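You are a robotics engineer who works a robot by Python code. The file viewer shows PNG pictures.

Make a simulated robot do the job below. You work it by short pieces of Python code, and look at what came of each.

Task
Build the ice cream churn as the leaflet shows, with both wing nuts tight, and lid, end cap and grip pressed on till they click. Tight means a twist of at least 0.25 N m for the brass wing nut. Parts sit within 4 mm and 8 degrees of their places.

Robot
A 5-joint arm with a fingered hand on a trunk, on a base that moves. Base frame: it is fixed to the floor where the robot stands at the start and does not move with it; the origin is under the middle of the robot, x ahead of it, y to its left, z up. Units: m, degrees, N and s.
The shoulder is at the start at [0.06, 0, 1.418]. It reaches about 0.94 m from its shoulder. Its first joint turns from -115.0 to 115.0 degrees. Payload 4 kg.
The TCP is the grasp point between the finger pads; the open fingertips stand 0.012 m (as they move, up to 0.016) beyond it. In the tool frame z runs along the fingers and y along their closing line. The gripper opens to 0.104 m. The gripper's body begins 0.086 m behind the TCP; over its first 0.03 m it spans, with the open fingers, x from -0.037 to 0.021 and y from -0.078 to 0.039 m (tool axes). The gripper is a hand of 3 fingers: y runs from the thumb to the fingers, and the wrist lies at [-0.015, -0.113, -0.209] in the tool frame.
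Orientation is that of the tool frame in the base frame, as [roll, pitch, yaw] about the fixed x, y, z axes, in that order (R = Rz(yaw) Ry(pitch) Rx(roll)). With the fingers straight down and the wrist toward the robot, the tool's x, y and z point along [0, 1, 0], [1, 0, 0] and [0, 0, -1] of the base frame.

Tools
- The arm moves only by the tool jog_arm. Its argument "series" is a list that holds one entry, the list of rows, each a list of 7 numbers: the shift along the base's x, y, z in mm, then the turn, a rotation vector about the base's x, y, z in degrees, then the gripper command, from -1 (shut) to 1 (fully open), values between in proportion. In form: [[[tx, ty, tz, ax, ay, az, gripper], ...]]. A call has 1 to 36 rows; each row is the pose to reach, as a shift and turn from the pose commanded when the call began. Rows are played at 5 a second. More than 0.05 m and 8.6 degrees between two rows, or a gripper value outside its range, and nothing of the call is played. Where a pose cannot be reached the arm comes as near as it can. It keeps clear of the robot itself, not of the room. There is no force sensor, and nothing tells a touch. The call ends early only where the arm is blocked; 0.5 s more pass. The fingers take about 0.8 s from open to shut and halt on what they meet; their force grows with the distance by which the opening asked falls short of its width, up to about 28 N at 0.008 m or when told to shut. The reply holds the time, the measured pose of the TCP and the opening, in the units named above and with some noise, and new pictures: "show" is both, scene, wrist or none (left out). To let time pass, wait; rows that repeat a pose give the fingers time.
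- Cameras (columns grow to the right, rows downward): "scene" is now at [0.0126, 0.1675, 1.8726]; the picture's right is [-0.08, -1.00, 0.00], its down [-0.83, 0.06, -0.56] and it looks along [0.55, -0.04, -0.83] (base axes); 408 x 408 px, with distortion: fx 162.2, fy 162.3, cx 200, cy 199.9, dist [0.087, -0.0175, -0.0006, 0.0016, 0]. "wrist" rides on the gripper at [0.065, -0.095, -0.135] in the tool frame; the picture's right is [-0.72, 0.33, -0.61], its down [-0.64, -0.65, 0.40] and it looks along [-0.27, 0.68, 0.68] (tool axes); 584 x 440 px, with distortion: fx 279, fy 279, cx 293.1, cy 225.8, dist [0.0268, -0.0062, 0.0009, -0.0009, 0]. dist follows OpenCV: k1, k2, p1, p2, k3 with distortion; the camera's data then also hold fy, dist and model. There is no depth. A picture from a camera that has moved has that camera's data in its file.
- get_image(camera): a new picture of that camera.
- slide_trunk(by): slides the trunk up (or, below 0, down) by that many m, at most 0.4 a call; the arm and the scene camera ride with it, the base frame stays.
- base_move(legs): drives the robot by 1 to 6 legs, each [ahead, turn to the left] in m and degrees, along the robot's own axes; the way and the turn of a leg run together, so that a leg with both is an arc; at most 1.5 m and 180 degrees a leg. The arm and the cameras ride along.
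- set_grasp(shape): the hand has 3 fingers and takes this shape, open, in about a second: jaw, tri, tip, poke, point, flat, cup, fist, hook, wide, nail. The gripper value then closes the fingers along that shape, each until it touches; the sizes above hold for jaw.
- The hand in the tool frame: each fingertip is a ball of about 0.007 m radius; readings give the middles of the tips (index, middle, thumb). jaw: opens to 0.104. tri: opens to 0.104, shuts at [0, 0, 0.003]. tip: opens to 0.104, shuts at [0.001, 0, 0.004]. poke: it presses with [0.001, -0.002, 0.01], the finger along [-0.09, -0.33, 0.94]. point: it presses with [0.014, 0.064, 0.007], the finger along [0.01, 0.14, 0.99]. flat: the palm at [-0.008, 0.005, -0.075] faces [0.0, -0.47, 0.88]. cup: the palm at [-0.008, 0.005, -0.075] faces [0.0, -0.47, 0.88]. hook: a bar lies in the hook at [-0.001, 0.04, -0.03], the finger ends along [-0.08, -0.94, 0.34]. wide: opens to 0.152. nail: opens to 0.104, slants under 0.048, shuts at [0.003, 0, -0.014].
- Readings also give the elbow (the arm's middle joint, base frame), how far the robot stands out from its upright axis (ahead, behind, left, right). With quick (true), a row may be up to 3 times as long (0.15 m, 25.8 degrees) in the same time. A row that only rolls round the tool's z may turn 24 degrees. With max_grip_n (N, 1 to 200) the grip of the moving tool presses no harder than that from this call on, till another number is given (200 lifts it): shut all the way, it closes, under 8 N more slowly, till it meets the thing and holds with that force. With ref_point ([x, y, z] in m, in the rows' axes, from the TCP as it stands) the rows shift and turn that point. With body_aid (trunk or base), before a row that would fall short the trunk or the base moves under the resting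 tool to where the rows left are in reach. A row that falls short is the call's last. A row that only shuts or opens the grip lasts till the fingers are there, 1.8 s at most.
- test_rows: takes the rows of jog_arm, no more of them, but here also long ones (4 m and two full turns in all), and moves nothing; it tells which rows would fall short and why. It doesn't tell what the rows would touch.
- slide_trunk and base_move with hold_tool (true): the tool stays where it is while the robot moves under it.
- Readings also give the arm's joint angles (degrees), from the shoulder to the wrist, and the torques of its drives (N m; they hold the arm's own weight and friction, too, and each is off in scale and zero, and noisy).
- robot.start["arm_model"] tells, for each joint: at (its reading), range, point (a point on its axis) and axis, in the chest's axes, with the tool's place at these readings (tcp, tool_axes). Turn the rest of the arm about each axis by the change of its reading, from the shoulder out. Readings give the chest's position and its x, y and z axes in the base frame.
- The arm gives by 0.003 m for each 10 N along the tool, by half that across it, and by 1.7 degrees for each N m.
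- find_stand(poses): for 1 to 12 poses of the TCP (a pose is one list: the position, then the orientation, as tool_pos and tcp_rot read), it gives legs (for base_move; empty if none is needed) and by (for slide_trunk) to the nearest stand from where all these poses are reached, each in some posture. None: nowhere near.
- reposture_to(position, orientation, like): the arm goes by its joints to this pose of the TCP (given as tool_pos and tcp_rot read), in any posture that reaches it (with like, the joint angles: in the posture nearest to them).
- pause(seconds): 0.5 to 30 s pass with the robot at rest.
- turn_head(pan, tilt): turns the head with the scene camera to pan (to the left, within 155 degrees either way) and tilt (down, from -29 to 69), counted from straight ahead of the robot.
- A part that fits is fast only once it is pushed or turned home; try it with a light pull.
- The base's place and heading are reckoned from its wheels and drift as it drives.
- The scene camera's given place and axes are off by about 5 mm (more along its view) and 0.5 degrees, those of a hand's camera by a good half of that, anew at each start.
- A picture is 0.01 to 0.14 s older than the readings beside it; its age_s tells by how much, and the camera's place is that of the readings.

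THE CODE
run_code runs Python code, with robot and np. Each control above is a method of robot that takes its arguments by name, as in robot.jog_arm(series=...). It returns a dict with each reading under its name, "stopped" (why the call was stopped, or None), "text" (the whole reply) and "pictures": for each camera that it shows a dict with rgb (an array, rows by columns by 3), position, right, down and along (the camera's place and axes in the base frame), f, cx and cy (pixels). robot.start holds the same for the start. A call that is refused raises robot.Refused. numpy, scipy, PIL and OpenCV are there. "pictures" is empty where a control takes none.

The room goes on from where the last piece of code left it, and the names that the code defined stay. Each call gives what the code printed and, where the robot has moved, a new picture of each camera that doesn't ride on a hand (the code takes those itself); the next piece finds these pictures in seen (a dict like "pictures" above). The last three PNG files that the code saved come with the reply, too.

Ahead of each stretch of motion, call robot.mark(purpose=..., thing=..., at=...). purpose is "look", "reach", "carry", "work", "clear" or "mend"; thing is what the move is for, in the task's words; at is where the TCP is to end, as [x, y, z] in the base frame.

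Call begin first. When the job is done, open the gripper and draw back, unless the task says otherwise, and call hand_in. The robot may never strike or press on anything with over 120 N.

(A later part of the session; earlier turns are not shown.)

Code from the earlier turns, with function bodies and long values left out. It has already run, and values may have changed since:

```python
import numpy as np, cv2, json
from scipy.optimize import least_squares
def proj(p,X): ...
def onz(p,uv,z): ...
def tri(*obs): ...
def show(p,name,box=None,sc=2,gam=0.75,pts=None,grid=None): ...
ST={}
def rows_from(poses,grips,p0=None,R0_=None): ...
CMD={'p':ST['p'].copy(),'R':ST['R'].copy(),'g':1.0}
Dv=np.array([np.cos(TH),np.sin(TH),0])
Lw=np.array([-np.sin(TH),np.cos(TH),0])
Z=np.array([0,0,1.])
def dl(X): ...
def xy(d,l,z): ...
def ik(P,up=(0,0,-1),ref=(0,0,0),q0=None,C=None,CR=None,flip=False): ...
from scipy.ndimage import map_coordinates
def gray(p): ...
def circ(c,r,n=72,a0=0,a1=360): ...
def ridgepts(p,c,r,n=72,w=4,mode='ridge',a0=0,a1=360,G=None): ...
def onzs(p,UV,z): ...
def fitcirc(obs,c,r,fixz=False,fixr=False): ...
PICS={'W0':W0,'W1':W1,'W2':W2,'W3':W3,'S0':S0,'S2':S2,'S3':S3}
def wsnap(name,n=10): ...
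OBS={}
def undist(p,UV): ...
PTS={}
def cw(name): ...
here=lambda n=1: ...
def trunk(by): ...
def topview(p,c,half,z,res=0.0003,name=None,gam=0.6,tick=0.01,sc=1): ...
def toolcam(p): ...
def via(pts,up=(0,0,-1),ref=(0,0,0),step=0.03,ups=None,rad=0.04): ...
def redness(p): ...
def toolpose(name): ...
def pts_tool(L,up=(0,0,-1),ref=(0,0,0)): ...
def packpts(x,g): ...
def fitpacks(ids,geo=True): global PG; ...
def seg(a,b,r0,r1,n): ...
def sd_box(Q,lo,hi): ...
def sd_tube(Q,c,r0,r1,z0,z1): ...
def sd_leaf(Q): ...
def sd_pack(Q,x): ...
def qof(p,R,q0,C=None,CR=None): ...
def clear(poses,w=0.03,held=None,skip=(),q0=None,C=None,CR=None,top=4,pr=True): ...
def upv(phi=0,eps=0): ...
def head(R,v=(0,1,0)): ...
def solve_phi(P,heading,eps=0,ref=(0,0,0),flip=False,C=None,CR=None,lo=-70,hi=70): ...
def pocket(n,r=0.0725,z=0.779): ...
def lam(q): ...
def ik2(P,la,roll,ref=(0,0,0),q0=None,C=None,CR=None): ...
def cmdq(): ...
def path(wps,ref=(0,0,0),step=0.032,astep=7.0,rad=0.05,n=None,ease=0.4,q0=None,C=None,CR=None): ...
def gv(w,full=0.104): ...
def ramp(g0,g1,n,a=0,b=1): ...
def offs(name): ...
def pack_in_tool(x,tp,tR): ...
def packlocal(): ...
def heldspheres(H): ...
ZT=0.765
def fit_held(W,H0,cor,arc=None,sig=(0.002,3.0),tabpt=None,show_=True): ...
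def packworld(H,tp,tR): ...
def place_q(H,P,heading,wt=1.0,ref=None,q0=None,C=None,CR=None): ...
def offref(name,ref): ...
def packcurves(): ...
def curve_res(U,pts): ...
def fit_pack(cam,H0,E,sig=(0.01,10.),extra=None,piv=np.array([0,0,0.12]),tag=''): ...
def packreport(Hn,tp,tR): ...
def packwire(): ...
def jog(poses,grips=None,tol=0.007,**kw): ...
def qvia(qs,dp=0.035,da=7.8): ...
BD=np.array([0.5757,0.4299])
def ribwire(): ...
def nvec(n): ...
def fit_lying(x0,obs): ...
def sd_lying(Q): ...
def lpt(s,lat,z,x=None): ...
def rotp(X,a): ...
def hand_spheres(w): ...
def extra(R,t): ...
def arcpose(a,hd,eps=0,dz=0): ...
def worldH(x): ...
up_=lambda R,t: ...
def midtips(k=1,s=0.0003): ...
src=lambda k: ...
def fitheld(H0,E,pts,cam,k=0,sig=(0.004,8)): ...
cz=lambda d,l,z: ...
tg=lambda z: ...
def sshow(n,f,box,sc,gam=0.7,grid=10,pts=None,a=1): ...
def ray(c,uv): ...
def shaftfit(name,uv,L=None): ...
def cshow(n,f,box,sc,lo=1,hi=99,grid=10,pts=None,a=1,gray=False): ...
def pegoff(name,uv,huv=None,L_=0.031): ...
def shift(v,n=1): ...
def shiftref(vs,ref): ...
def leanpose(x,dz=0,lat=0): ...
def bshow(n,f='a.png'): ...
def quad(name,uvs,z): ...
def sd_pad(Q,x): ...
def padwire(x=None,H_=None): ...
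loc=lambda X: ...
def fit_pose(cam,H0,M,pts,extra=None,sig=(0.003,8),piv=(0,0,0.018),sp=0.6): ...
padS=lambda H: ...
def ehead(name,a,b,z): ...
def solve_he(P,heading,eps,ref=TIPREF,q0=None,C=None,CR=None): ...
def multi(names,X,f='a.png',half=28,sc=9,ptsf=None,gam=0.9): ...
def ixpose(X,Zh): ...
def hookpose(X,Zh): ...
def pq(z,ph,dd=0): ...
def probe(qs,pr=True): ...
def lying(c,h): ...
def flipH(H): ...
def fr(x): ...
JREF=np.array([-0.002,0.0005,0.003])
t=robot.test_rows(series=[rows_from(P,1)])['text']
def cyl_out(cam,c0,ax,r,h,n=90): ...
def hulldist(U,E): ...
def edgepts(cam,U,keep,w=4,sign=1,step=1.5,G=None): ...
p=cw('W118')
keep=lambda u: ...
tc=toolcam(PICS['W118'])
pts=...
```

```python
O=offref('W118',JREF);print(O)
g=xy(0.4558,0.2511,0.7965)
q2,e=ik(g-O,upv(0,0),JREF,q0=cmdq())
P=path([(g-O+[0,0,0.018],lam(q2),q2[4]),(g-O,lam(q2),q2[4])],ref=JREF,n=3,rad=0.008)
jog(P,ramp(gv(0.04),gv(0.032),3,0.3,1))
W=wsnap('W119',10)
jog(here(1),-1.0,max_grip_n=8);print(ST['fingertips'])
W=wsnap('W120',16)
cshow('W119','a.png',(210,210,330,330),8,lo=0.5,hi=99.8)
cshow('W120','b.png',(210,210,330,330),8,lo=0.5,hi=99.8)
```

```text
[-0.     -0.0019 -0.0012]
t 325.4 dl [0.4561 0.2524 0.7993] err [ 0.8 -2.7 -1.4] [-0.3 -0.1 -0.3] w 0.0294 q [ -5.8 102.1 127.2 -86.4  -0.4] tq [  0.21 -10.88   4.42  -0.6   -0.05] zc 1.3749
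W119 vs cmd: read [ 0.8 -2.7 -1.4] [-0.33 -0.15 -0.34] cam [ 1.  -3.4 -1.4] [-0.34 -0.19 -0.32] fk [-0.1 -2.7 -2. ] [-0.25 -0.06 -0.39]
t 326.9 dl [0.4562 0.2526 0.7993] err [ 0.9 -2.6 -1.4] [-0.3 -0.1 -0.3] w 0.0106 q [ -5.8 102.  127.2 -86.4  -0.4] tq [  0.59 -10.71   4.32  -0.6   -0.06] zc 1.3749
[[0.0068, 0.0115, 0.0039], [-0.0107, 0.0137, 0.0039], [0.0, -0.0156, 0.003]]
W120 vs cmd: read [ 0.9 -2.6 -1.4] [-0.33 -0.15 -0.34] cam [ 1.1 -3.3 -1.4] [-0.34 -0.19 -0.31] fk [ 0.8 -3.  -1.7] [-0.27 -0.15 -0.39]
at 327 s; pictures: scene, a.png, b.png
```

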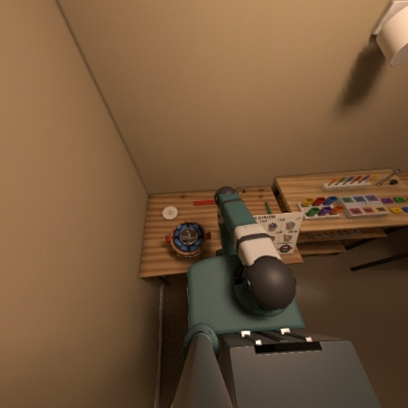

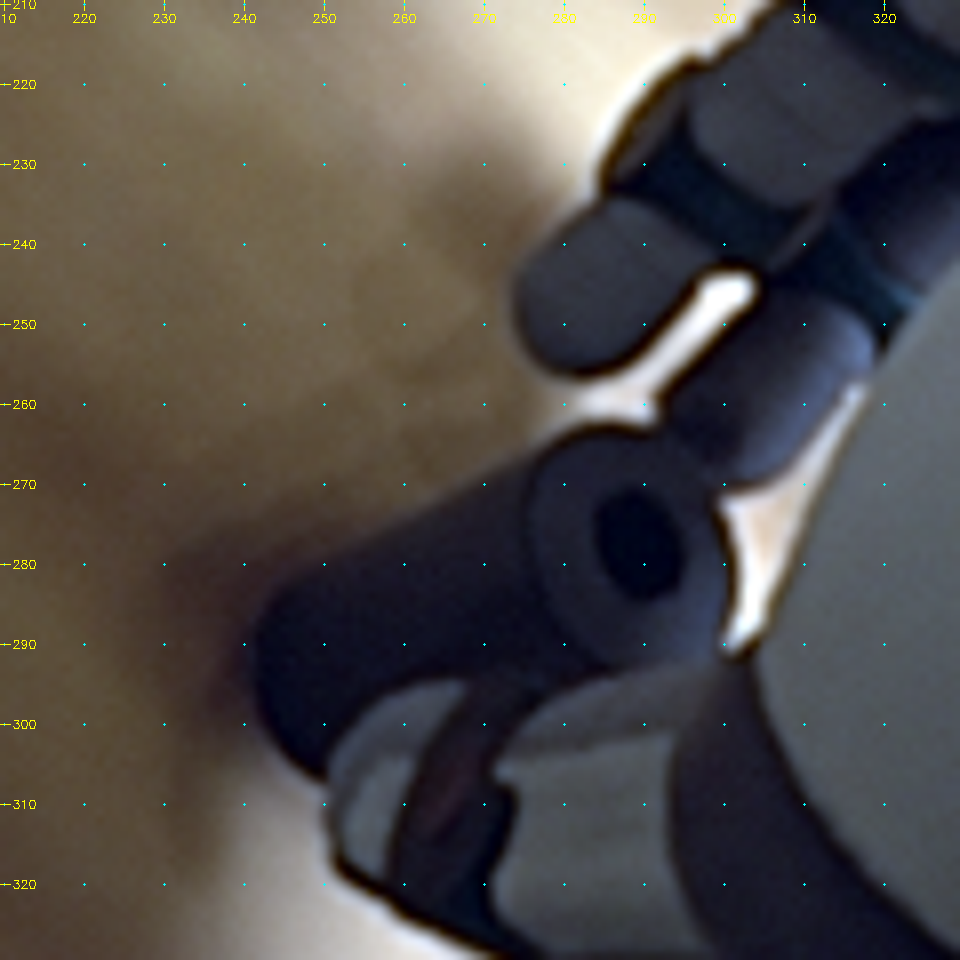

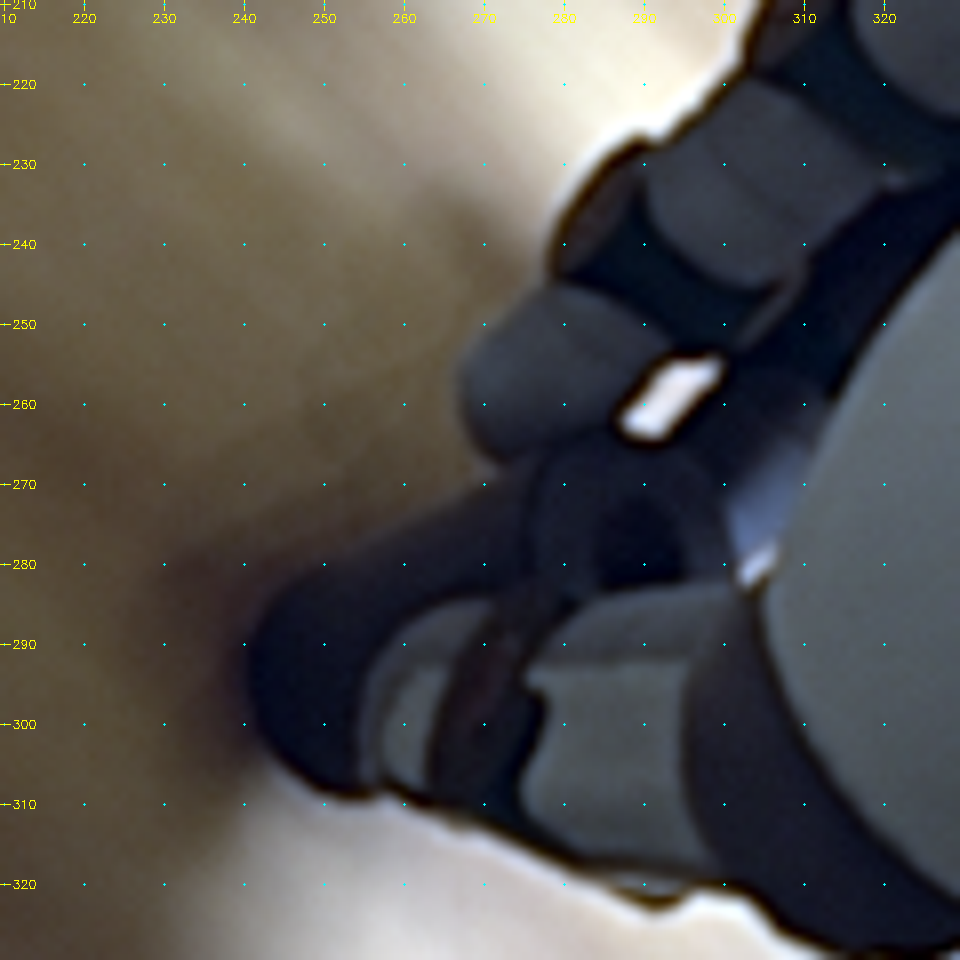

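```python
def circum(T_):
    A=2*(T_[1:,:2]-T_[0,:2]);b=(T_[1:,:2]**2).sum(1)-(T_[0,:2]**2).sum();c=np.linalg.solve(A,b);return c,np.linalg.norm(T_[0,:2]-c)
cc,rr=circum(np.array(ST['fingertips']));print(cc,rr)
SB=np.array([cc[0],cc[1],0.036])
spS=np.array([[cc[0],cc[1],z,0.011] for z in(0.0,0.013,0.026)])
SL=PTS['studLtop'].copy();SL[2]=0.9823
tgt=SL+[0,0,0.012]
q1,e=ik(tgt,upv(0,0),SB,q0=[-45,55,120,-40,0]);print(q1,e)
c=CMD['p']+CMD['R']@SB
P=path([(c+[0,0,0.07]-0.01*Dv,37,0),(xy(0.405,0.36,0.875),37,0),(xy(0.43,0.50,0.965),37,0),(xy(0.52,0.555,1.012),37,0),(tgt+[0,0,0.004],37,q1[4])],ref=SB,rad=0.06,step=0.036)
print(len(P),max(qof(*p_,cmdq())[2] for p_ in P));cl=clear(P,0.015,held=spS,top=5,skip=('spacer1','table'));t=robot.test_rows(series=[rows_from(P,1)])['text'];print(t[:200])
```

```text
[-0.0036 -0.0003] 0.015710783449129028
[-45.9392  45.0454 128.9691 -31.0188   0.0029] 2.318554416230812e-09
Traceback (most recent call last):
  File "code234", line 10, in <module>
    P=path([(c+[0,0,0.07]-0.01*Dv,37,0),(xy(0.405,0.36,0.875),37,0),(xy(0.43,0.50,0.965),37,0),(xy(0.52,0.555,1.012),37,0),(tgt+[0,0,0.004],37,q1[4])],ref=SB,rad=0.06,step=0.036)
  File "code33", line 29, in path
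    qq,e=ik2(X[:3],X[3]/k,X[4]/k,ref,qq,C,CR);assert e<3e-4,('ik',e,qq,dl(X[:3]));out.append(fk(qq,C,CR))
                                                     ^^^^^^
AssertionError: ('ik', np.float64(0.005242489061481192), array([-43.2355,  82.0262, 147.    , -86.0262,   0.    ]), array([0.4113, 0.3704, 0.8839]))
at 327 s; pictures: none, as the robot has not moved
```

```python
P=path([(c+[0,0,0.05]-0.008*Dv,37,0),(xy(0.405,0.41,0.85),37,0),(xy(0.445,0.545,0.955),37,0),(xy(0.525,0.557,1.012),37,0),(tgt+[0,0,0.002],37,q1[4])],ref=SB,rad=0.06,step=0.036)
print(len(P),max(qof(*p_,cmdq())[2] for p_ in P));cl=clear(P,0.015,held=spS,top=5,skip=('spacer1','table'));t=robot.test_rows(series=[rows_from(P,1)])['text'];print(t[:200])
if cl>0.012 and t.startswith('every'):
    robot.mark(purpose='carry',thing='spacer',at=list(map(float,[SL[0],SL[1],0.945])))
    jog(P,-1.0);print(ST['fingertips'])
    W=wsnap('W121',20)
    show(PICS['W121'],'w.png',sc=2,gam=0.7)
    cshow('W121','a.png',(170,230,320,360),7,lo=0.5,hi=99.8,pts=proj(cw('W121'),[SL,[SL[0],SL[1],0.911]]))
```

```text
19 142.26857427340326
clear: [('studL', 13, 18, [-0.004, -0.0, 0.026]), ('bucket', 19, 6, [-0.012, 0.036, -0.035]), ('leaflet', 42, 0, [-0.012, 0.036, -0.035]), ('pack4', 45, 6, [-0.012, 0.036, -0.035]), ('pack1', 49, 7, [-0.012, 0.036, -0.035])]
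would fall short: row 8, 9, 10, 11, 12, 13, 14, 15, 16, 17, 18, 19 (row 8: the arm would meet the robot's body; short by 0.034 m and 6.0 degrees; another posture of the arm reaches the last pose; with
at 327 s; pictures: scene
```

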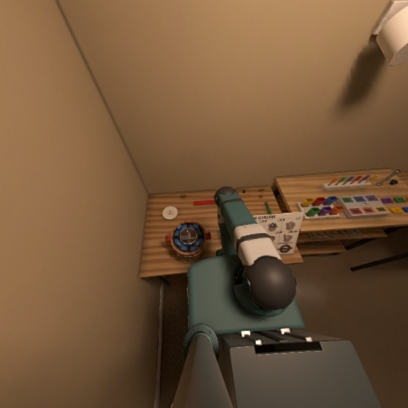

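```python
routes={'low':[(c+[0,0,0.035]-0.008*Dv,37,0),(xy(0.41,0.42,0.815),37,0),(xy(0.45,0.56,0.84),37,0),(xy(0.515,0.585,1.02),37,0),(tgt+[0,0,0.002],37,q1[4])],
'over':[(c+[0,0,0.06],35,0),(xy(0.50,0.252,0.90),18,0),(xy(0.545,0.262,1.02),8,0),(xy(0.575,0.42,1.04),22,0),(xy(0.577,0.53,1.015),36,0),(tgt+[0,0,0.002],37,q1[4])]}
for k,wp in routes.items():
    try: P=path(wp,ref=SB,rad=0.06,step=0.036)
    except AssertionError as e: print(k,e);continue
    print(k,len(P),max(qof(*p_,cmdq())[2] for p_ in P));cl=clear(P,0.015,held=spS,top=5,skip=('spacer1','table'));t=robot.test_rows(series=[rows_from(P,1)])['text'];print(t[:200])
```

```text
low 20 135.18576993520927
clear: [('bucket', 13, 6, [-0.012, 0.036, -0.035]), ('studL', 13, 19, [-0.004, -0.0, 0.026]), ('pack1', 37, 6, [-0.012, 0.036, -0.035]), ('pack4', 37, 5, [-0.012, 0.036, -0.035]), ('leaflet', 43, 0, [-0.012, 0.036, -0.035])]
every row is in reach
fingertips at the last pose, as now bent (base frame): [[0.702, 0.402, 1.027], [0.713, 0.387, 1.027], [0.682, 0.382, 1.028]]
over 16 143.3904574774558
clear: [('studL', 13, 15, [-0.004, -0.0, 0.026]), ('studR', 28, 5, [0.007, 0.036, -0.035]), ('lugs', 38, 3, [0.007, 0.036, -0.035]), ('leaflet', 40, 4, [-0.012, 0.036, -0.035]), ('shaft', 41, 11, [-0.004, -0.0, 0.026])]
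every row is in reach
fingertips at the last pose, as now bent (base frame): [[0.702, 0.402, 1.027], [0.713, 0.387, 1.027], [0.682, 0.382, 1.028]]
at 327 s; pictures: scene
```

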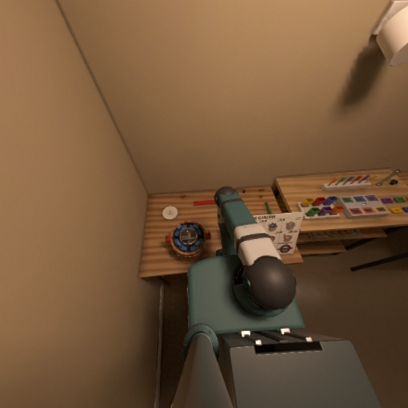

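```python
P=path([(c+[0,0,0.06],35,0),(xy(0.50,0.252,0.90),18,0),(xy(0.545,0.262,1.02),8,0),(xy(0.575,0.42,1.04),24,0),(xy(0.577,0.50,1.015),37,0)],ref=SB,rad=0.06,step=0.036)
assert clear(P,0.015,held=spS,top=3,skip=('spacer1','table'))>0.015
robot.mark(purpose='carry',thing='spacer',at=list(map(float,[SL[0],SL[1],0.945])))
jog(P,-1.0);print(ST['fingertips'])
W=wsnap('W121',16)
O=offref('W121',SB)
P=path([(SL+[0,0,0.024]-O-0.008*Lw,37,0),(SL+[0,0,0.020]-O,37,0)],ref=SB,rad=0.006,n=3)
jog(P,-1.0)
W=wsnap('W122',20)
show(PICS['W122'],'w.png',sc=2,gam=0.7)
cshow('W121','b.png',(140,190,290,320),7,lo=0.5,hi=99.8,pts=proj(cw('W121'),[SL,[SL[0],SL[1],0.911]]))
cshow('W122','a.png',(170,230,320,360),7,lo=0.5,hi=99.8,pts=proj(cw('W122'),[SL,[SL[0],SL[1],0.911]]))
```

```text
clear: [('studR', 26, 4, [0.007, 0.033, -0.05]), ('lugs', 39, 3, [0.007, 0.036, -0.035]), ('shaft', 40, 11, [-0.004, -0.0, 0.026])]
t 330.7 dl [0.5757 0.5022 1.0489] err [ 0.6 -0.9 -2.1] [-0.2 -0.1 -0.2] w 0.011 q [-40.8  40.4 136.4 -33.8  -0.1] tq [ -0.14 -12.35  -2.59  -0.54  -0.03] zc 1.3749
[[0.0066, 0.0109, 0.0035], [-0.0107, 0.013, 0.005], [0.0, -0.0156, 0.003]]
W121 vs cmd: read [ 0.6 -0.9 -2.1] [-0.18 -0.09 -0.18] cam [ 2.7 -1.7 -2.1] [-0.08 -0.12 -0.17] fk [ 1.  -2.4 -3. ] [-0.05 -0.03 -0.27]
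t 331.8 dl [0.573  0.5519 1.0371] err [ 0.5 -1.9 -3.3] [-0.1  0.  -0.1] w 0.011 q [-46.   43.7 129.8 -30.4  -0.1] tq [  0.1  -13.62  -2.94  -0.65  -0.03] zc 1.3749
W122 vs cmd: read [ 0.5 -1.9 -3.3] [-0.14  0.04 -0.14] cam [ 2.8 -2.1 -3.9] [-0.15 -0.06 -0.07] fk [ 0.7 -2.4 -3.5] [-0.11  0.06 -0.23]
at 332 s; pictures: scene, w.png, b.png, a.png
```

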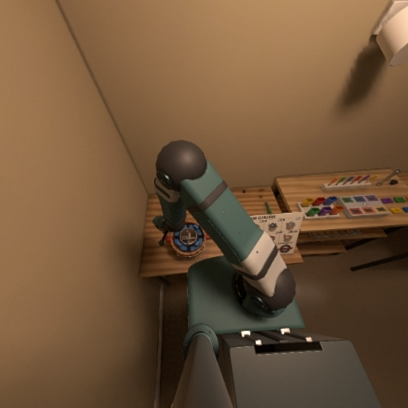

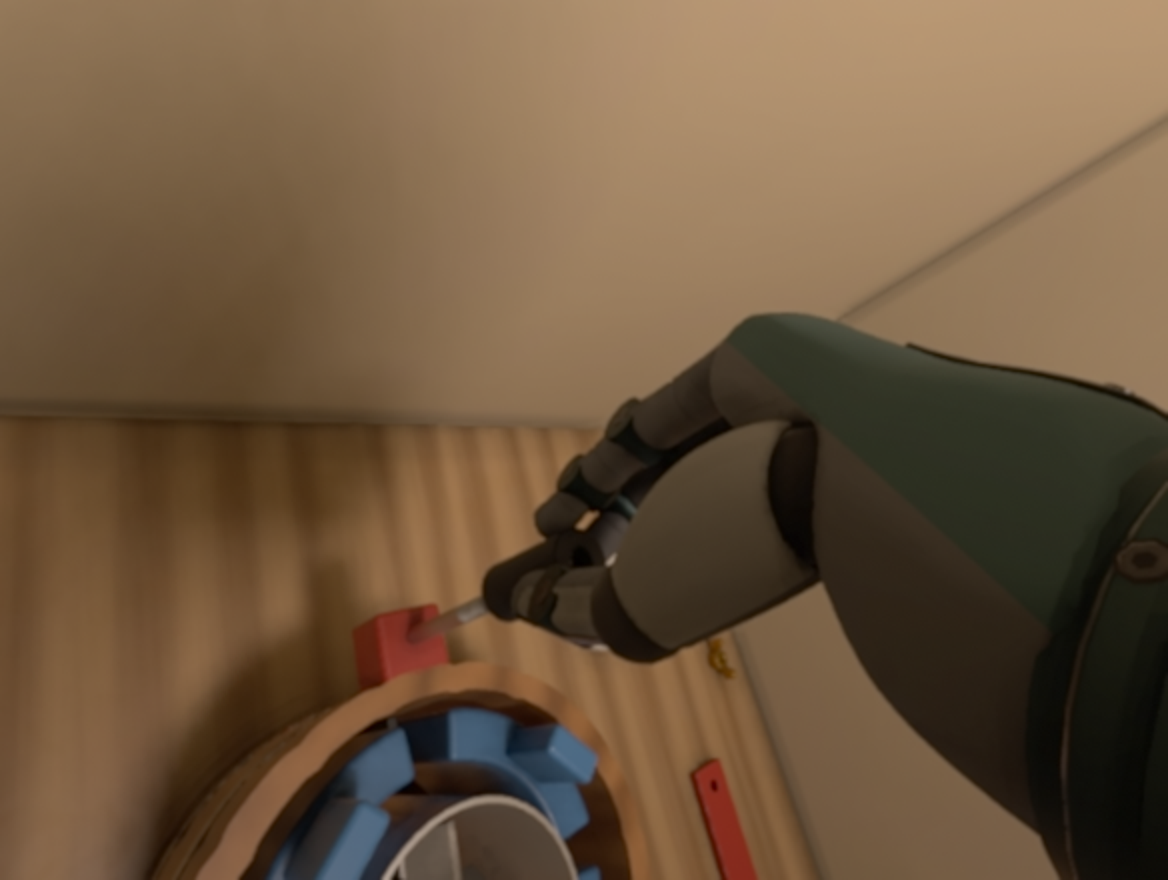

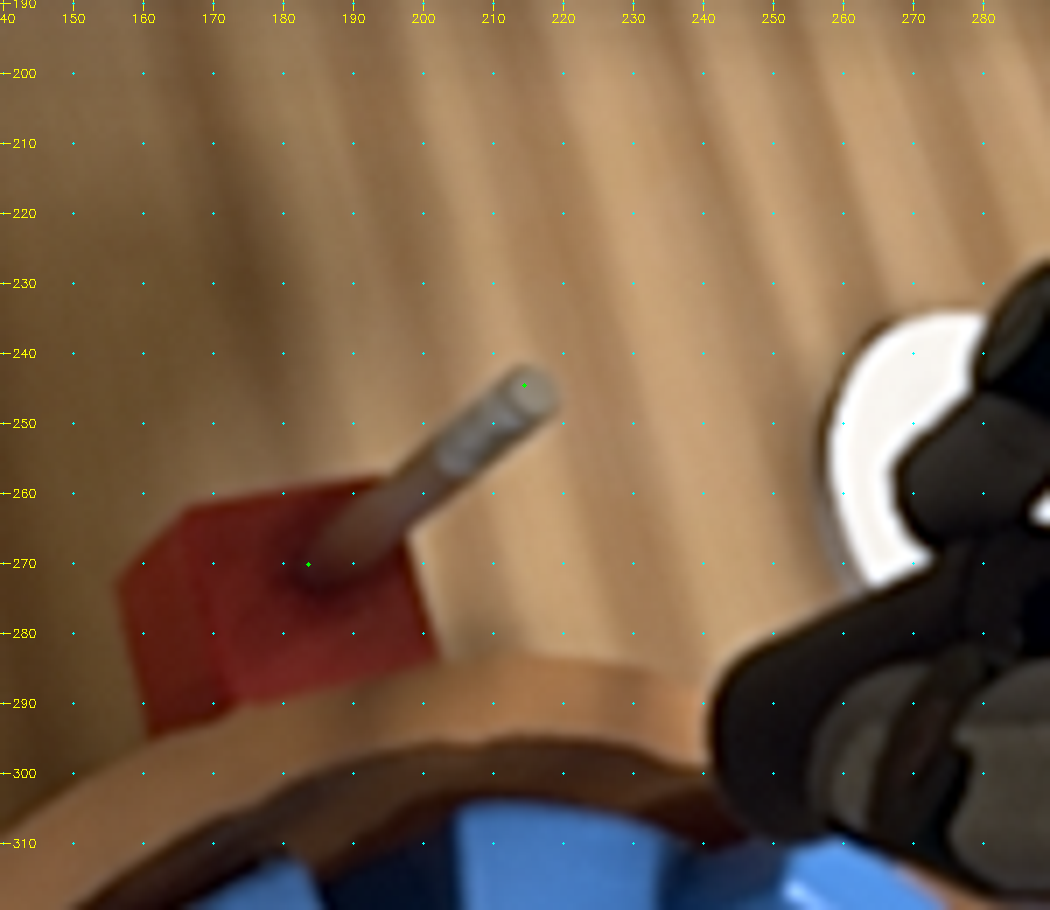

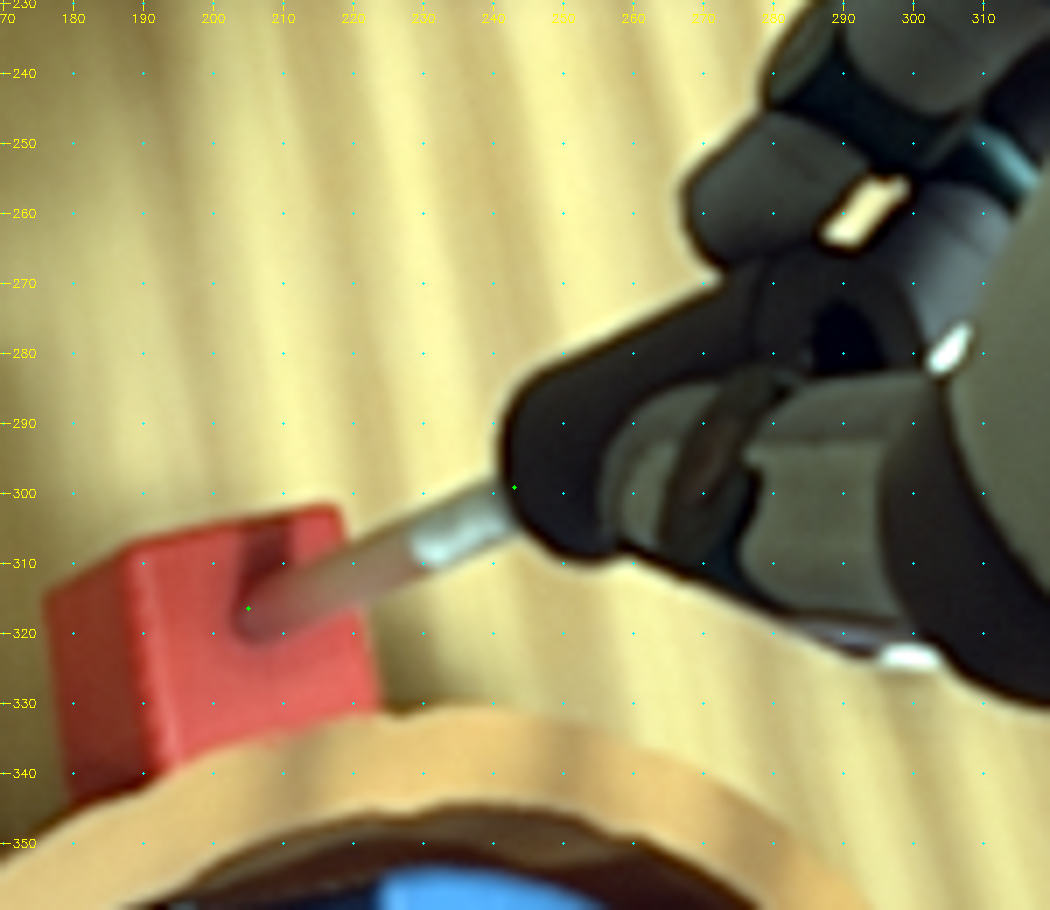

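```python
def axv(a,b): v=np.array([np.tan(np.radians(a)),np.tan(np.radians(b)),1.0]);return v/np.linalg.norm(v)
def fit_held(name,keep,hole,r=0.0104,h=0.0414,zb=0.038,sign=1):
    tc=toolcam(PICS[name]);T_=PICS[name]['tips'];cc,rr=circum(T_);zc=T_[:,2].mean();x=np.array([cc[0],cc[1],0,0,zb-zc])
    def geo(x): a=axv(x[2],x[3]);return np.r_[x[:2],zc]+a*x[4],-a
    for it in range(3):
        E=edgepts(tc,cyl_out(tc,*geo(x),r,h),keep,w=3.5,sign=sign)
        def f(x):
            b,u=geo(x);o=[hulldist(cyl_out(tc,b,u,r,h),E)/0.5,(x[:2]-cc)/0.0005,x[2:4]/2.0]
            if hole is not None: o.append((proj(tc,b+u*h)-hole)/0.5)
            return np.concatenate(o)
        s=least_squares(f,x,x_scale=[1e-3,1e-3,1,1,1e-3],loss='soft_l1');x=s.x
    b,u=geo(x);print('held',cc.round(4),x.round(4),'bottom',b.round(4),'med',np.median(abs(s.fun)).round(2),len(E));return b,u,cyl_out(tc,b,u,r,h,36),E
b,u,U,E=fit_held('W122',lambda u:(u[0]<254) or (u[0]<271 and u[1]<283),(290.3,278))
def rodline(cam,X,z0,z1,r=0.004,w=3,n=14):
    "signed lateral offset (m) of a vertical rod from the guess X, with the lateral unit vector"
    G=gray(cam);v=X-cam['position'];lat=np.cross(Z,v);lat/=np.linalg.norm(lat);s=np.arange(-r-0.003,r+0.003,0.00005);out=[]
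    for z in np.linspace(z0,z1,n):
        prof=0
        for k in(-0.0007,0,0.0007):
            Uv=proj(cam,np.r_[X[:2],z+k]+s[:,None]*lat);prof=prof+map_coordinates(G,Uv[:,::-1].T,order=3,mode='nearest',prefilter=False)
        g=np.abs(np.gradient(prof));m=len(s)//2;k=int(r*0.45/0.00005);a=s[2+np.argmax(g[2:m-k])];b_=s[m+k+np.argmax(g[m+k:-2])];out.append(((a+b_)/2,b_-a))
    out=np.array(out);print('rod offs',(out[:,0]*1e3).round(1),'w',(np.median(out[:,1])*1e3).round(1));return np.median(out[:,0]),lat
o1,l1=rodline(cw('W121'),SL,0.945,0.975);o2,l2=rodline(cw('W122'),SL,0.943,0.972)
X1=onz(cw('W121'),(215.3,245.7),0.9823);print(dl(X1),dl(SL),dl(l1),dl(l2),(X1-SL)@l1,(X1-SL)@l2,o1,o2)
tp,tR=toolpose('W122');print('spacer bottom',dl(tp+tR@b),'axis',dl(tR@u))
cshow('W122','a.png',(220,250,320,330),10,lo=0.5,hi=99.8,pts=np.vstack([U]))
```

```text
held [-0.0036 -0.0006] [-0.0037 -0.0008  2.3549 -2.9241  0.0332] bottom [-0.0024 -0.0025  0.037 ] med 0.19 43
rod offs [-1.3 -1.4 -1.4 -1.4 -1.4 -1.4 -1.4 -1.4 -1.4 -1.4 -1.4 -1.4 -1.4 -1.5] w 7.6
rod offs [ 0.  -2.3 -1.3 -1.4 -1.4 -1.5 -1.6 -1.7  0.2  0.2  0.2  0.2 -1.6 -1.6] w 7.5
[0.578  0.5488 0.9823] [0.5775 0.5499 0.9823] [-0.4636  0.8861  0.    ] [-0.1761  0.9844 -0.    ] -0.0012019520597125067 -0.0011707209394060494 -0.001400000000000034 -0.0014250000000000339
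spacer bottom [0.5752 0.5488 0.9996] axis [0.0634 0.0094 0.9979]
at 332 s; pictures: a.png
```

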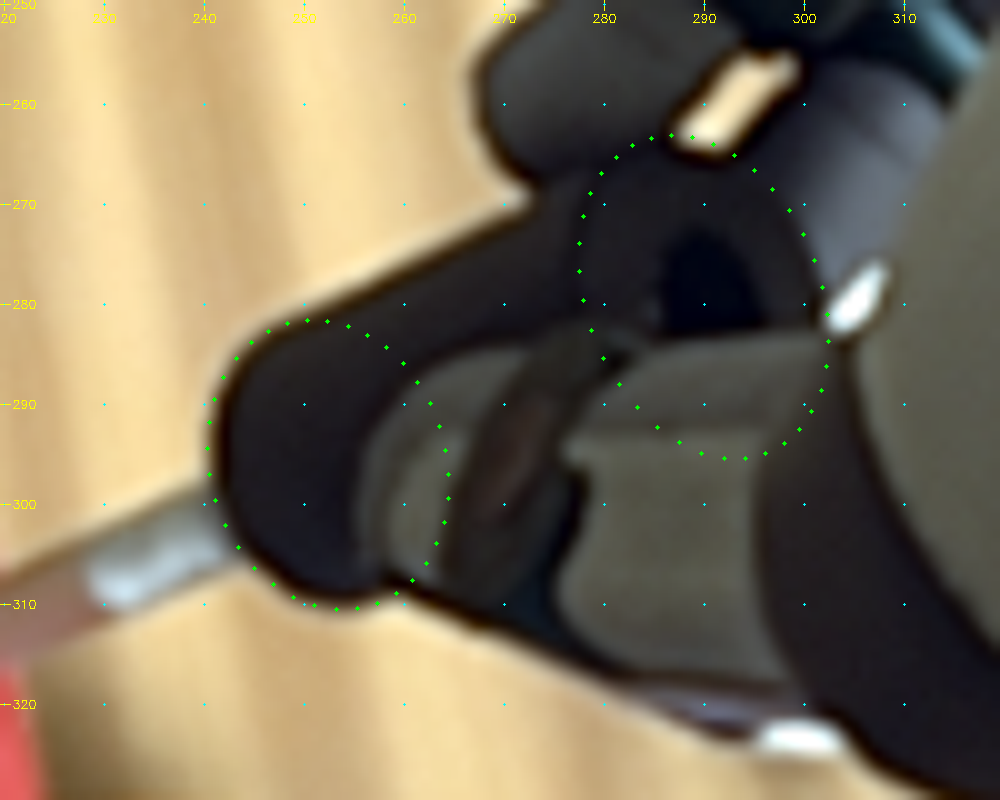

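```python
tc=toolcam(PICS['W119']);tp9,tR9=toolpose('W119');up9=tR9.T@Z
x=np.array([-0.0036,-0.0003,0.038,0.0104,0.042]);keep=lambda u:(u[0]<249 and u[1]<306) or (u[0]<289 and u[1]<285) or (u[0]>298 and 274<u[1]<288)
for it in range(3):
    geo=lambda x:np.r_[x[:2],0.004]-up9*(x[2]-0.004)
    E=edgepts(tc,cyl_out(tc,geo(x),up9,x[3],x[4]),keep,w=3)
    s=least_squares(lambda x:np.r_[hulldist(cyl_out(tc,geo(x),up9,x[3],x[4]),E)/0.5,(proj(tc,geo(x)+up9*x[4])-(289.3,277.3))/0.4,(x[1]+0.0)/0.0004],x,x_scale=1e-3,loss='soft_l1');x=s.x
print(x,np.median(abs(s.fun)),dl(tp9+tR9@geo(x)))
b,u,U,E=fit_held('W122',lambda u:(u[0]<254) or (u[0]<271 and u[1]<283),(290.3,278),r=x[3],h=x[4])
print('spacer bottom',dl(tp+tR@b),'axis',dl(tR@u))
SPR,SPH=x[3],x[4]
```

```text
[-0.0032 -0.      0.0386  0.0104  0.0427] 0.20121341777341328 [0.4568 0.2487 0.7607]
held [-0.0036 -0.0006] [-0.0038 -0.0008  1.5673 -1.6638  0.0342] bottom [-0.0028 -0.0018  0.038 ] med 0.21 44
spacer bottom [0.5761 0.549  0.9985] axis [0.0382 0.0035 0.9993]
at 332 s; pictures: none, as the robot has not moved
```

```python
bw=tp+tR@b;dep=np.cross(l2,Z);print(dl(dep))
corrv=l2*((SL-bw)@l2+o2)+dep*0.0016;print(dl(corrv))
P=shiftref([corrv+[0,0,-0.006],corrv+[0,0,-0.012]],b)
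jog(P,-1.0)
W=wsnap('W123',12)
tp,tR=toolpose('W123');print(dl(tp+tR@b))
o3,l3=rodline(cw('W123'),SL,0.94,0.962);print((SL-(tp+tR@b))@l3+o3)
cshow('W123','a.png',(190,250,310,340),8,lo=0.5,hi=99.8)
```

```text
[0.9844 0.1761 0.    ]
[ 0.0017 -0.0005  0.    ]
t 332.5 dl [0.5749 0.5522 1.0264] err [ 1.  -1.2 -2. ] [-0.2 -0.1 -0. ] w 0.011 q [-45.9  45.7 129.  -31.5  -0.2] tq [  0.91 -13.8   -2.92  -0.66  -0.07] zc 1.3749
W123 vs cmd: read [ 1.  -1.2 -2. ] [-0.17 -0.09 -0.04] cam [ 2.1 -1.9 -1.5] [-0.15 -0.09  0.08] fk [-0.7 -2.3 -2.6] [-0.21  0.12 -0.05]
[0.577  0.5485 0.9889]
rod offs [-1.3 -1.3 -1.2 -1.3 -1.3 -1.4 -1.4 -1.4 -1.5 -1.5 -1.5 -1.6 -1.6 -1.6] w 7.5
-0.00012437843107327502
at 332 s; pictures: scene, a.png
```

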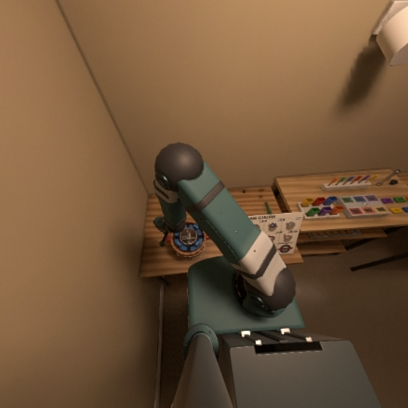

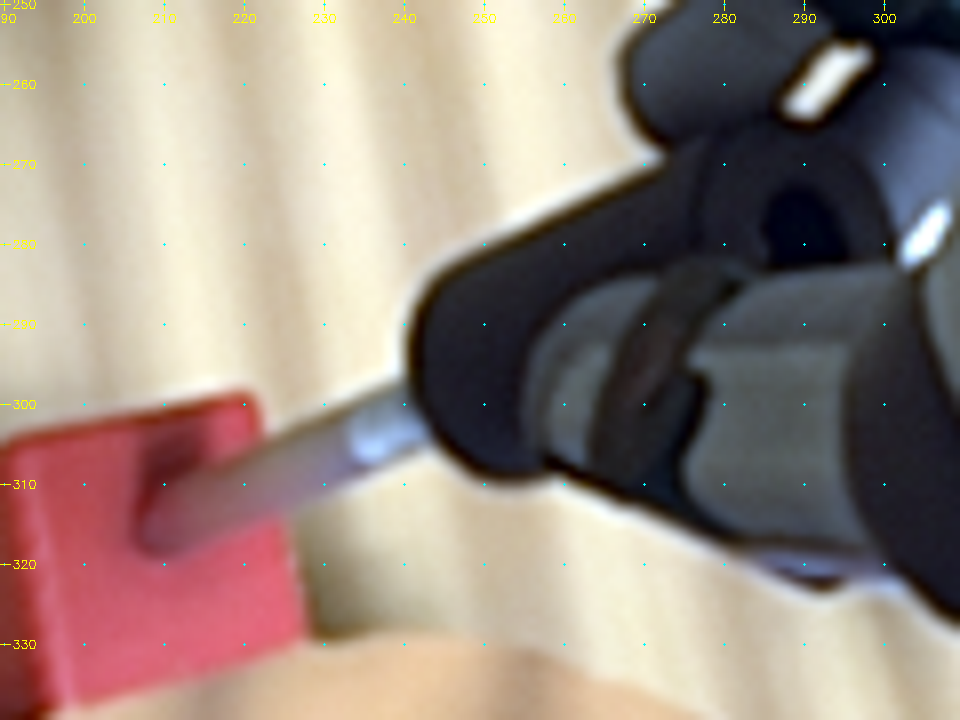

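```python
cv_=dep*0.0005
P=shiftref([cv_+[0,0,-0.005],cv_+[0,0,-0.009],cv_+[0,0,-0.0125]],b)
jog(P,-1.0);print(ST['fingertips'])
W=wsnap('W124',12)
tp,tR=toolpose('W124');print(dl(tp+tR@b))
cshow('W124','a.png',(190,250,310,340),8,lo=0.5,hi=99.8)
```

```text
t 333.4 dl [0.5744 0.5509 1.0145] err [-0.4 -2.3 -1.4] [-0.2 -0.1  0. ] w 0.0111 q [-45.8  47.8 128.1 -32.9  -0.2] tq [  0.5  -14.42  -2.57  -0.53  -0.07] zc 1.3749
[[0.0066, 0.0109, 0.0035], [-0.0106, 0.0129, 0.0036], [0.0015, -0.0143, 0.0033]]
W124 vs cmd: read [-0.4 -2.3 -1.4] [-0.16 -0.09  0.01] cam [ 0.2 -0.6 -0.5] [-0.15 -0.17  0.11] fk [ 0.3 -2.5 -1.1] [-0.11 -0.03 -0.11]
[0.5754 0.5493 0.9773]
at 333 s; pictures: scene, a.png
```

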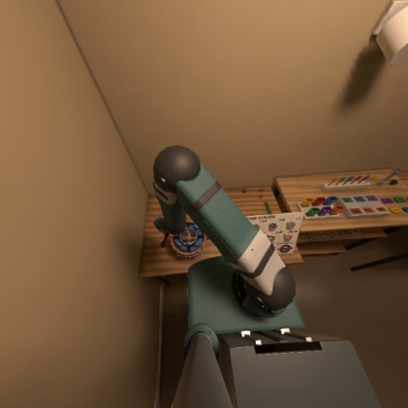

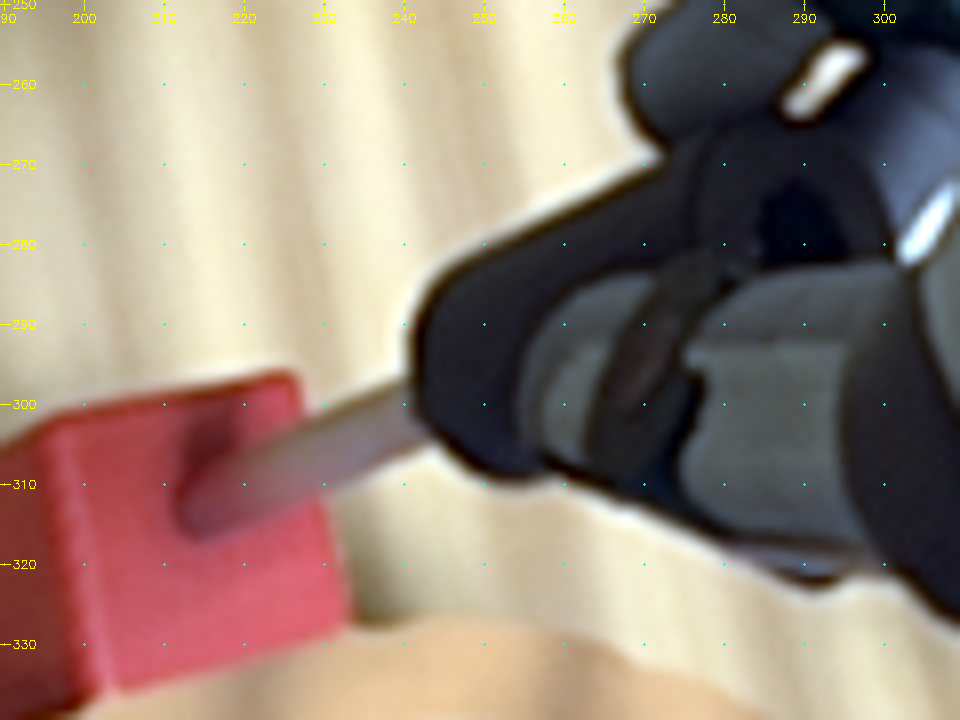

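```python
P=shiftref([[0,0,-0.003],[0,0,-0.007]],b)
jog(P,-1.0);print(ST['fingertips'])
W=wsnap('W125',10)
tp,tR=toolpose('W125');print(dl(tp+tR@b))
cshow('W125','a.png',(190,250,310,340),8,lo=0.5,hi=99.8)
```

```text
t 334.0 dl [0.5744 0.5514 1.0069] err [-0.2 -1.8 -2. ] [-0.2 -0.1 -0. ] w 0.0111 q [-45.8  49.2 127.5 -33.6  -0.3] tq [  0.47 -14.24  -2.35  -0.6   -0.06] zc 1.3749
[[0.0066, 0.0109, 0.0035], [-0.0106, 0.0129, 0.0036], [0.0015, -0.0143, 0.0033]]
W125 vs cmd: read [-0.2 -1.8 -2. ] [-0.17 -0.09 -0.  ] cam [ 1.  -1.5 -1.4] [-0.15 -0.02 -0.02] fk [-0.3 -2.8 -1.9] [-0.21  0.01 -0.03]
[0.5763 0.5486 0.9694]
at 334 s; pictures: scene, a.png
```

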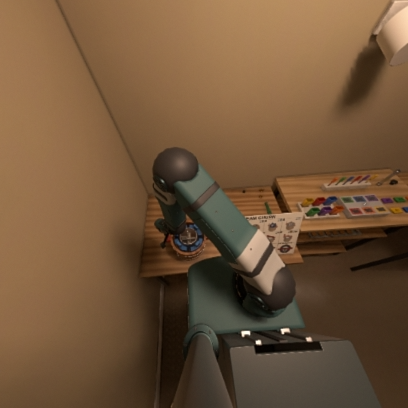

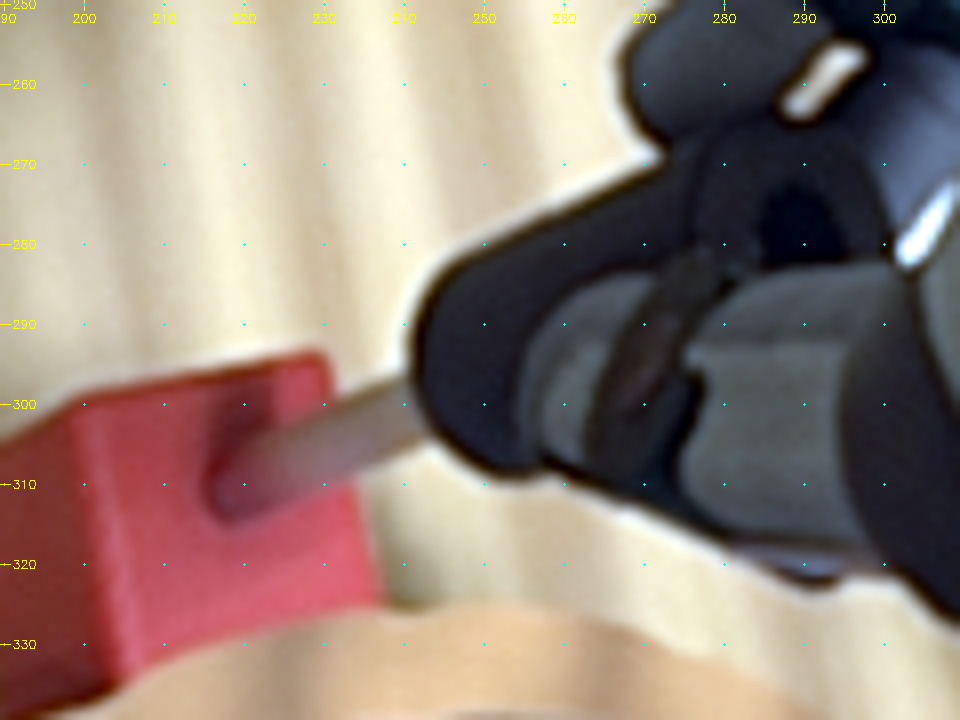

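```python
P=shiftref([[0,0,-z] for z in(0.008,0.02,0.033,0.045,0.053,0.0565)],b)
clear(P,0.035,skip=('studL',))
jog(P,-1.0);print(ST['fingertips'])
W=wsnap('W126',8)
cshow('W126','a.png',(190,230,330,340),7,lo=0.5,hi=99.8)
cshow('W102','b.png',(510,85,584,200),9,lo=0.5,hi=99.8)
multi(['W22','W23','W24','W32','W49','W89'],PTS['lidhole'],'c.png',half=50,sc=5)
```

```text
clear: [('pack1', 41, 5, [0.0, -0.03, -0.01]), ('bucket', 45, 5, [0.0, -0.03, -0.01]), ('lugs', 46, 5, [0.0, -0.03, -0.01]), ('can', 59, 5, [0.0, -0.03, -0.01])]
t 335.7 dl [0.5753 0.5525 0.9504] err [ 0.9 -0.9 -2. ] [-0.2 -0.1 -0. ] w 0.0108 q [-45.9  59.5 121.9 -38.3  -0.2] tq [  0.72 -15.68  -2.03  -0.69  -0.07] zc 1.3749
[[0.0066, 0.0109, 0.0035], [-0.0106, 0.0129, 0.0036], [0.0015, -0.0143, 0.0033]]
W126 vs cmd: read [ 0.9 -0.9 -2. ] [-0.17 -0.09 -0.  ] cam [ 1.1 -1.1 -2. ] [-0.18 -0.05  0.1 ] fk [ 0.  -1.5 -2.3] [-0.16  0.03 -0.01]
at 336 s; pictures: scene, a.png, b.png, c.png
```

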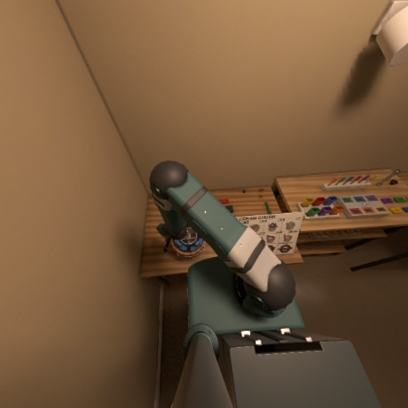

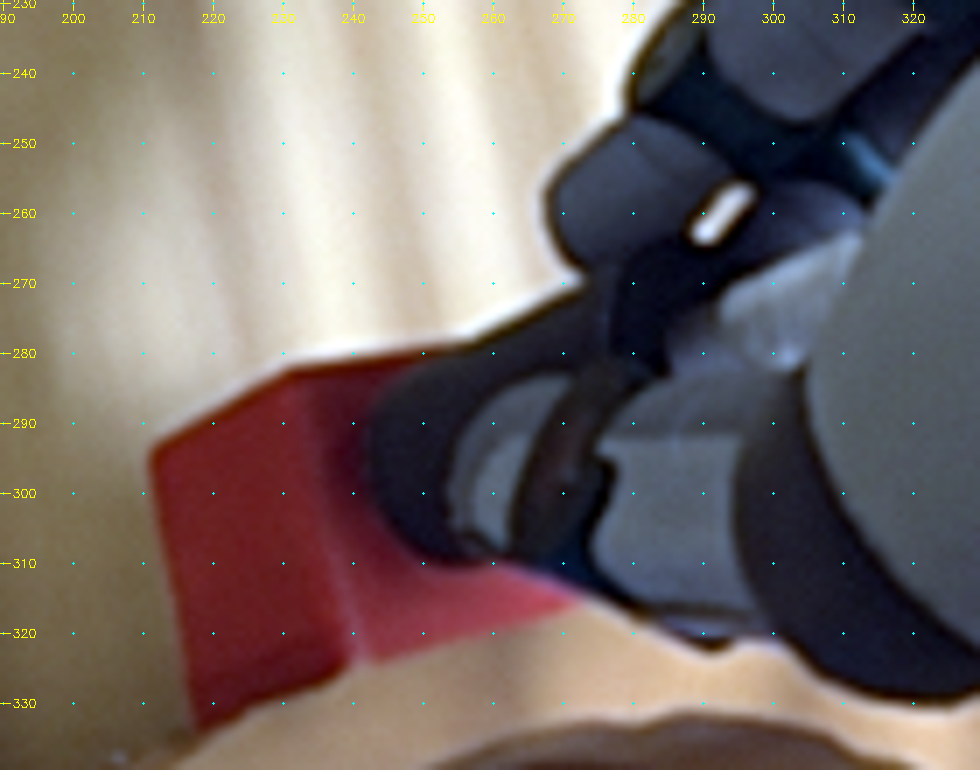

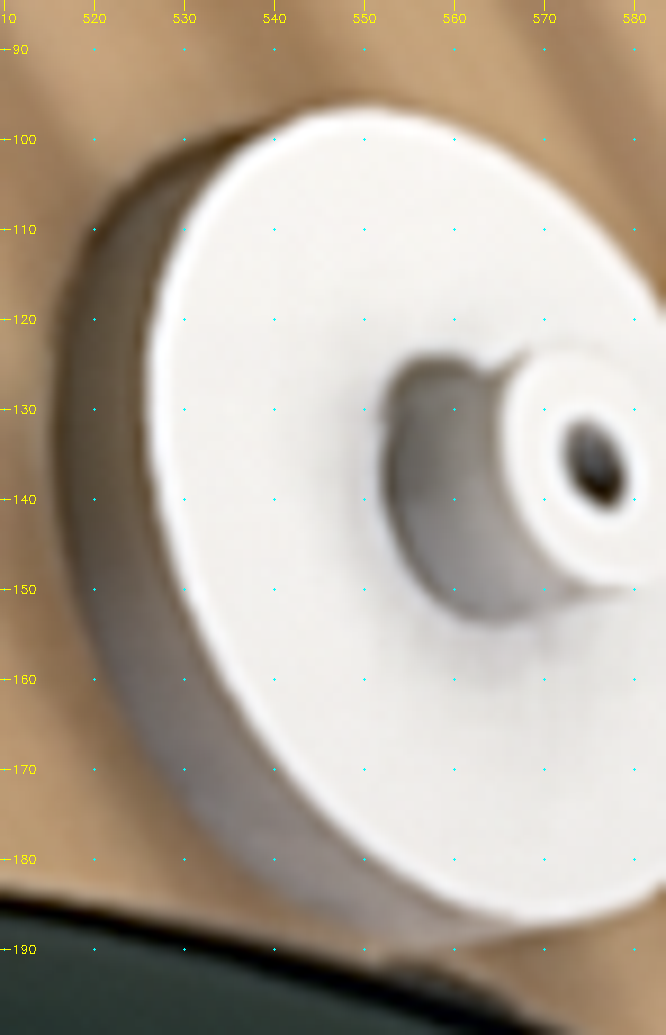

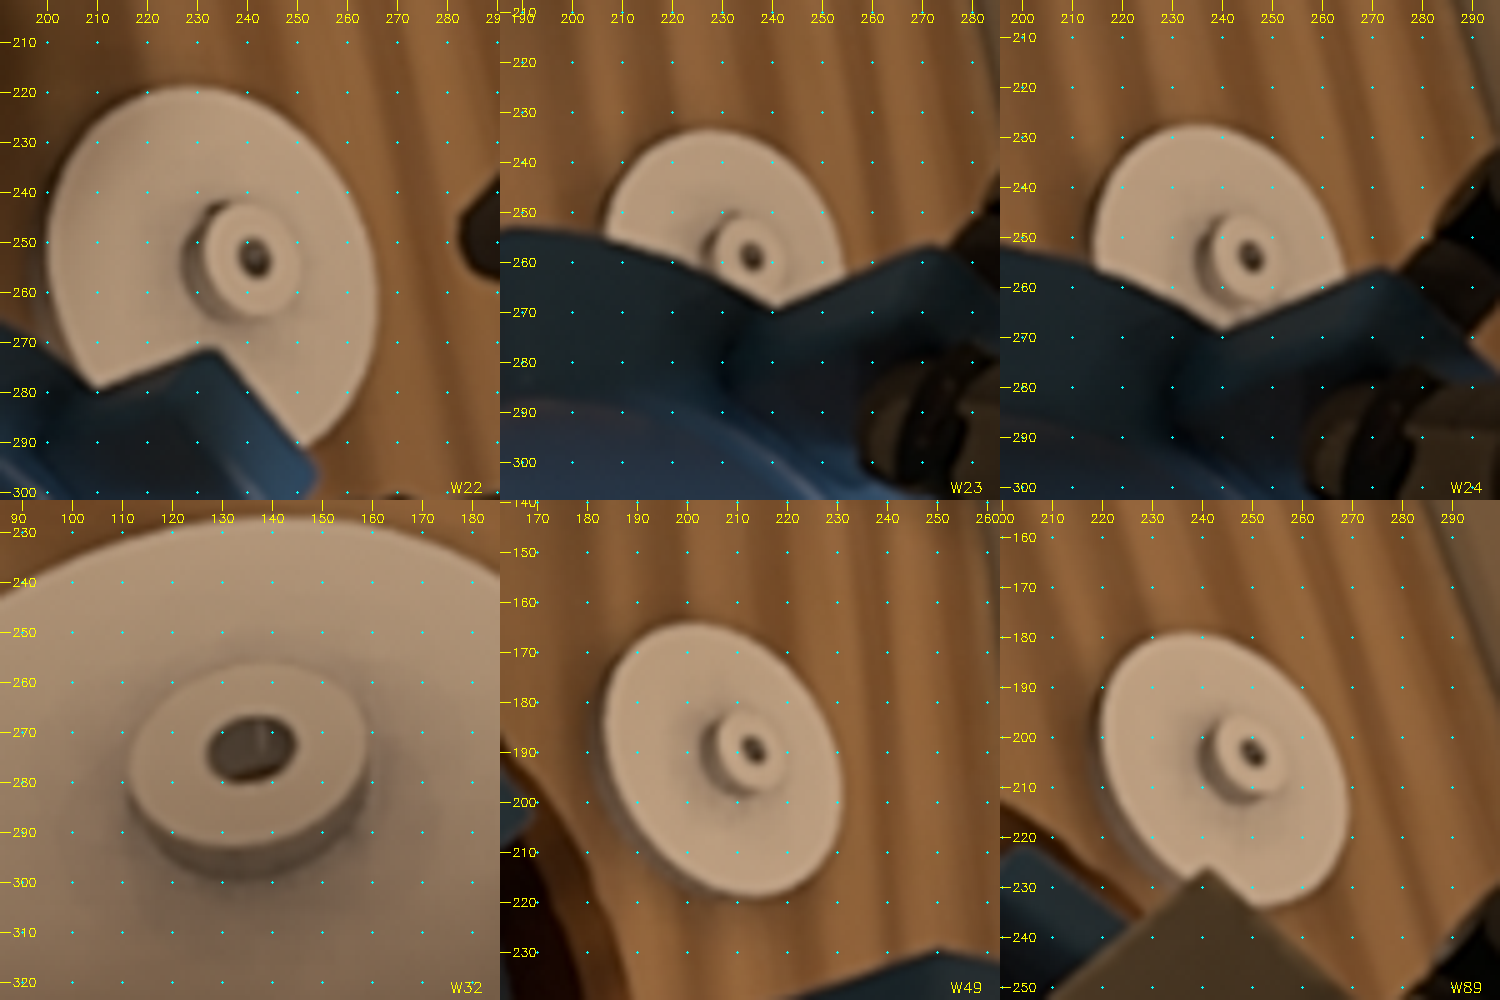

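```python
p=cw('W102');c0=onz(p,(575.6,136),0.7895);print(dl(c0))
X_,_=tri((p,(575.6,136)),(cw('W117'),(293.4,99.6)),(cw('W32'),OBS['lidhole']['W32']),(cw('W22'),OBS['lidhole']['W22']));print(dl(X_),_)
c0=X_
def circfit_axis(p,c0,U,z0,r0):
    s=least_squares(lambda x:np.linalg.norm(onzs(p,np.array(U,float),x[0])[:,:2]-c0[:2],axis=1)-x[1],[z0,r0],x_scale=1e-3);return s.x.round(4),(s.fun*1e3).round(1)
print('plate top',circfit_axis(p,c0,[(550,96),(537,100.5),(528,113),(525.5,130),(529.5,155),(540,172),(555,183.5),(570,187),(570,104),(582,116)],0.777,0.052))
print('skirt bottom',circfit_axis(p,c0,[(520,108),(515.5,125),(515.5,140),(520,160),(530,177),(541,186)],0.765,0.052))
print('boss top',circfit_axis(p,c0,[(572,123),(566,127),(564.7,134),(567.5,143),(574,148.5),(580,150)],0.789,0.013))
print('boss base',circfit_axis(p,c0,[(558,123.7),(553,127),(551.7,135),(553.5,145),(558,151.5),(564,154)],0.777,0.013))
p32=cw('W32');U=ridgepts(p32,c0,0.005,36,w=4,mode='up');print(fitcirc([(p32,U)],c0,0.005,fixz=True)[1])
```

```text
[0.8223 0.5605 0.7895]
[0.8277 0.5576 0.7865] [0.0013 0.0015 0.0004 0.0027]
plate top (array([0.7734, 0.0563]), array([ 0.5,  0.1, -0. , -0.4,  1.8,  1. , -1.2, -2.7,  0.1,  0.7]))
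skirt bottom (array([0.7653, 0.0611]), array([ 0.7, -1. , -0.8,  0.9,  1.2, -0.9]))
boss top (array([0.786, 0.016]), array([ 0.8,  0.5,  0.6,  0.4, -1.4, -0.9]))
boss base (array([0.777, 0.021]), array([ 0.4,  1.6,  0.7,  0.9, -0.2, -3.5]))
0.0059129098489328746
at 336 s; pictures: none, as the robot has not moved
```

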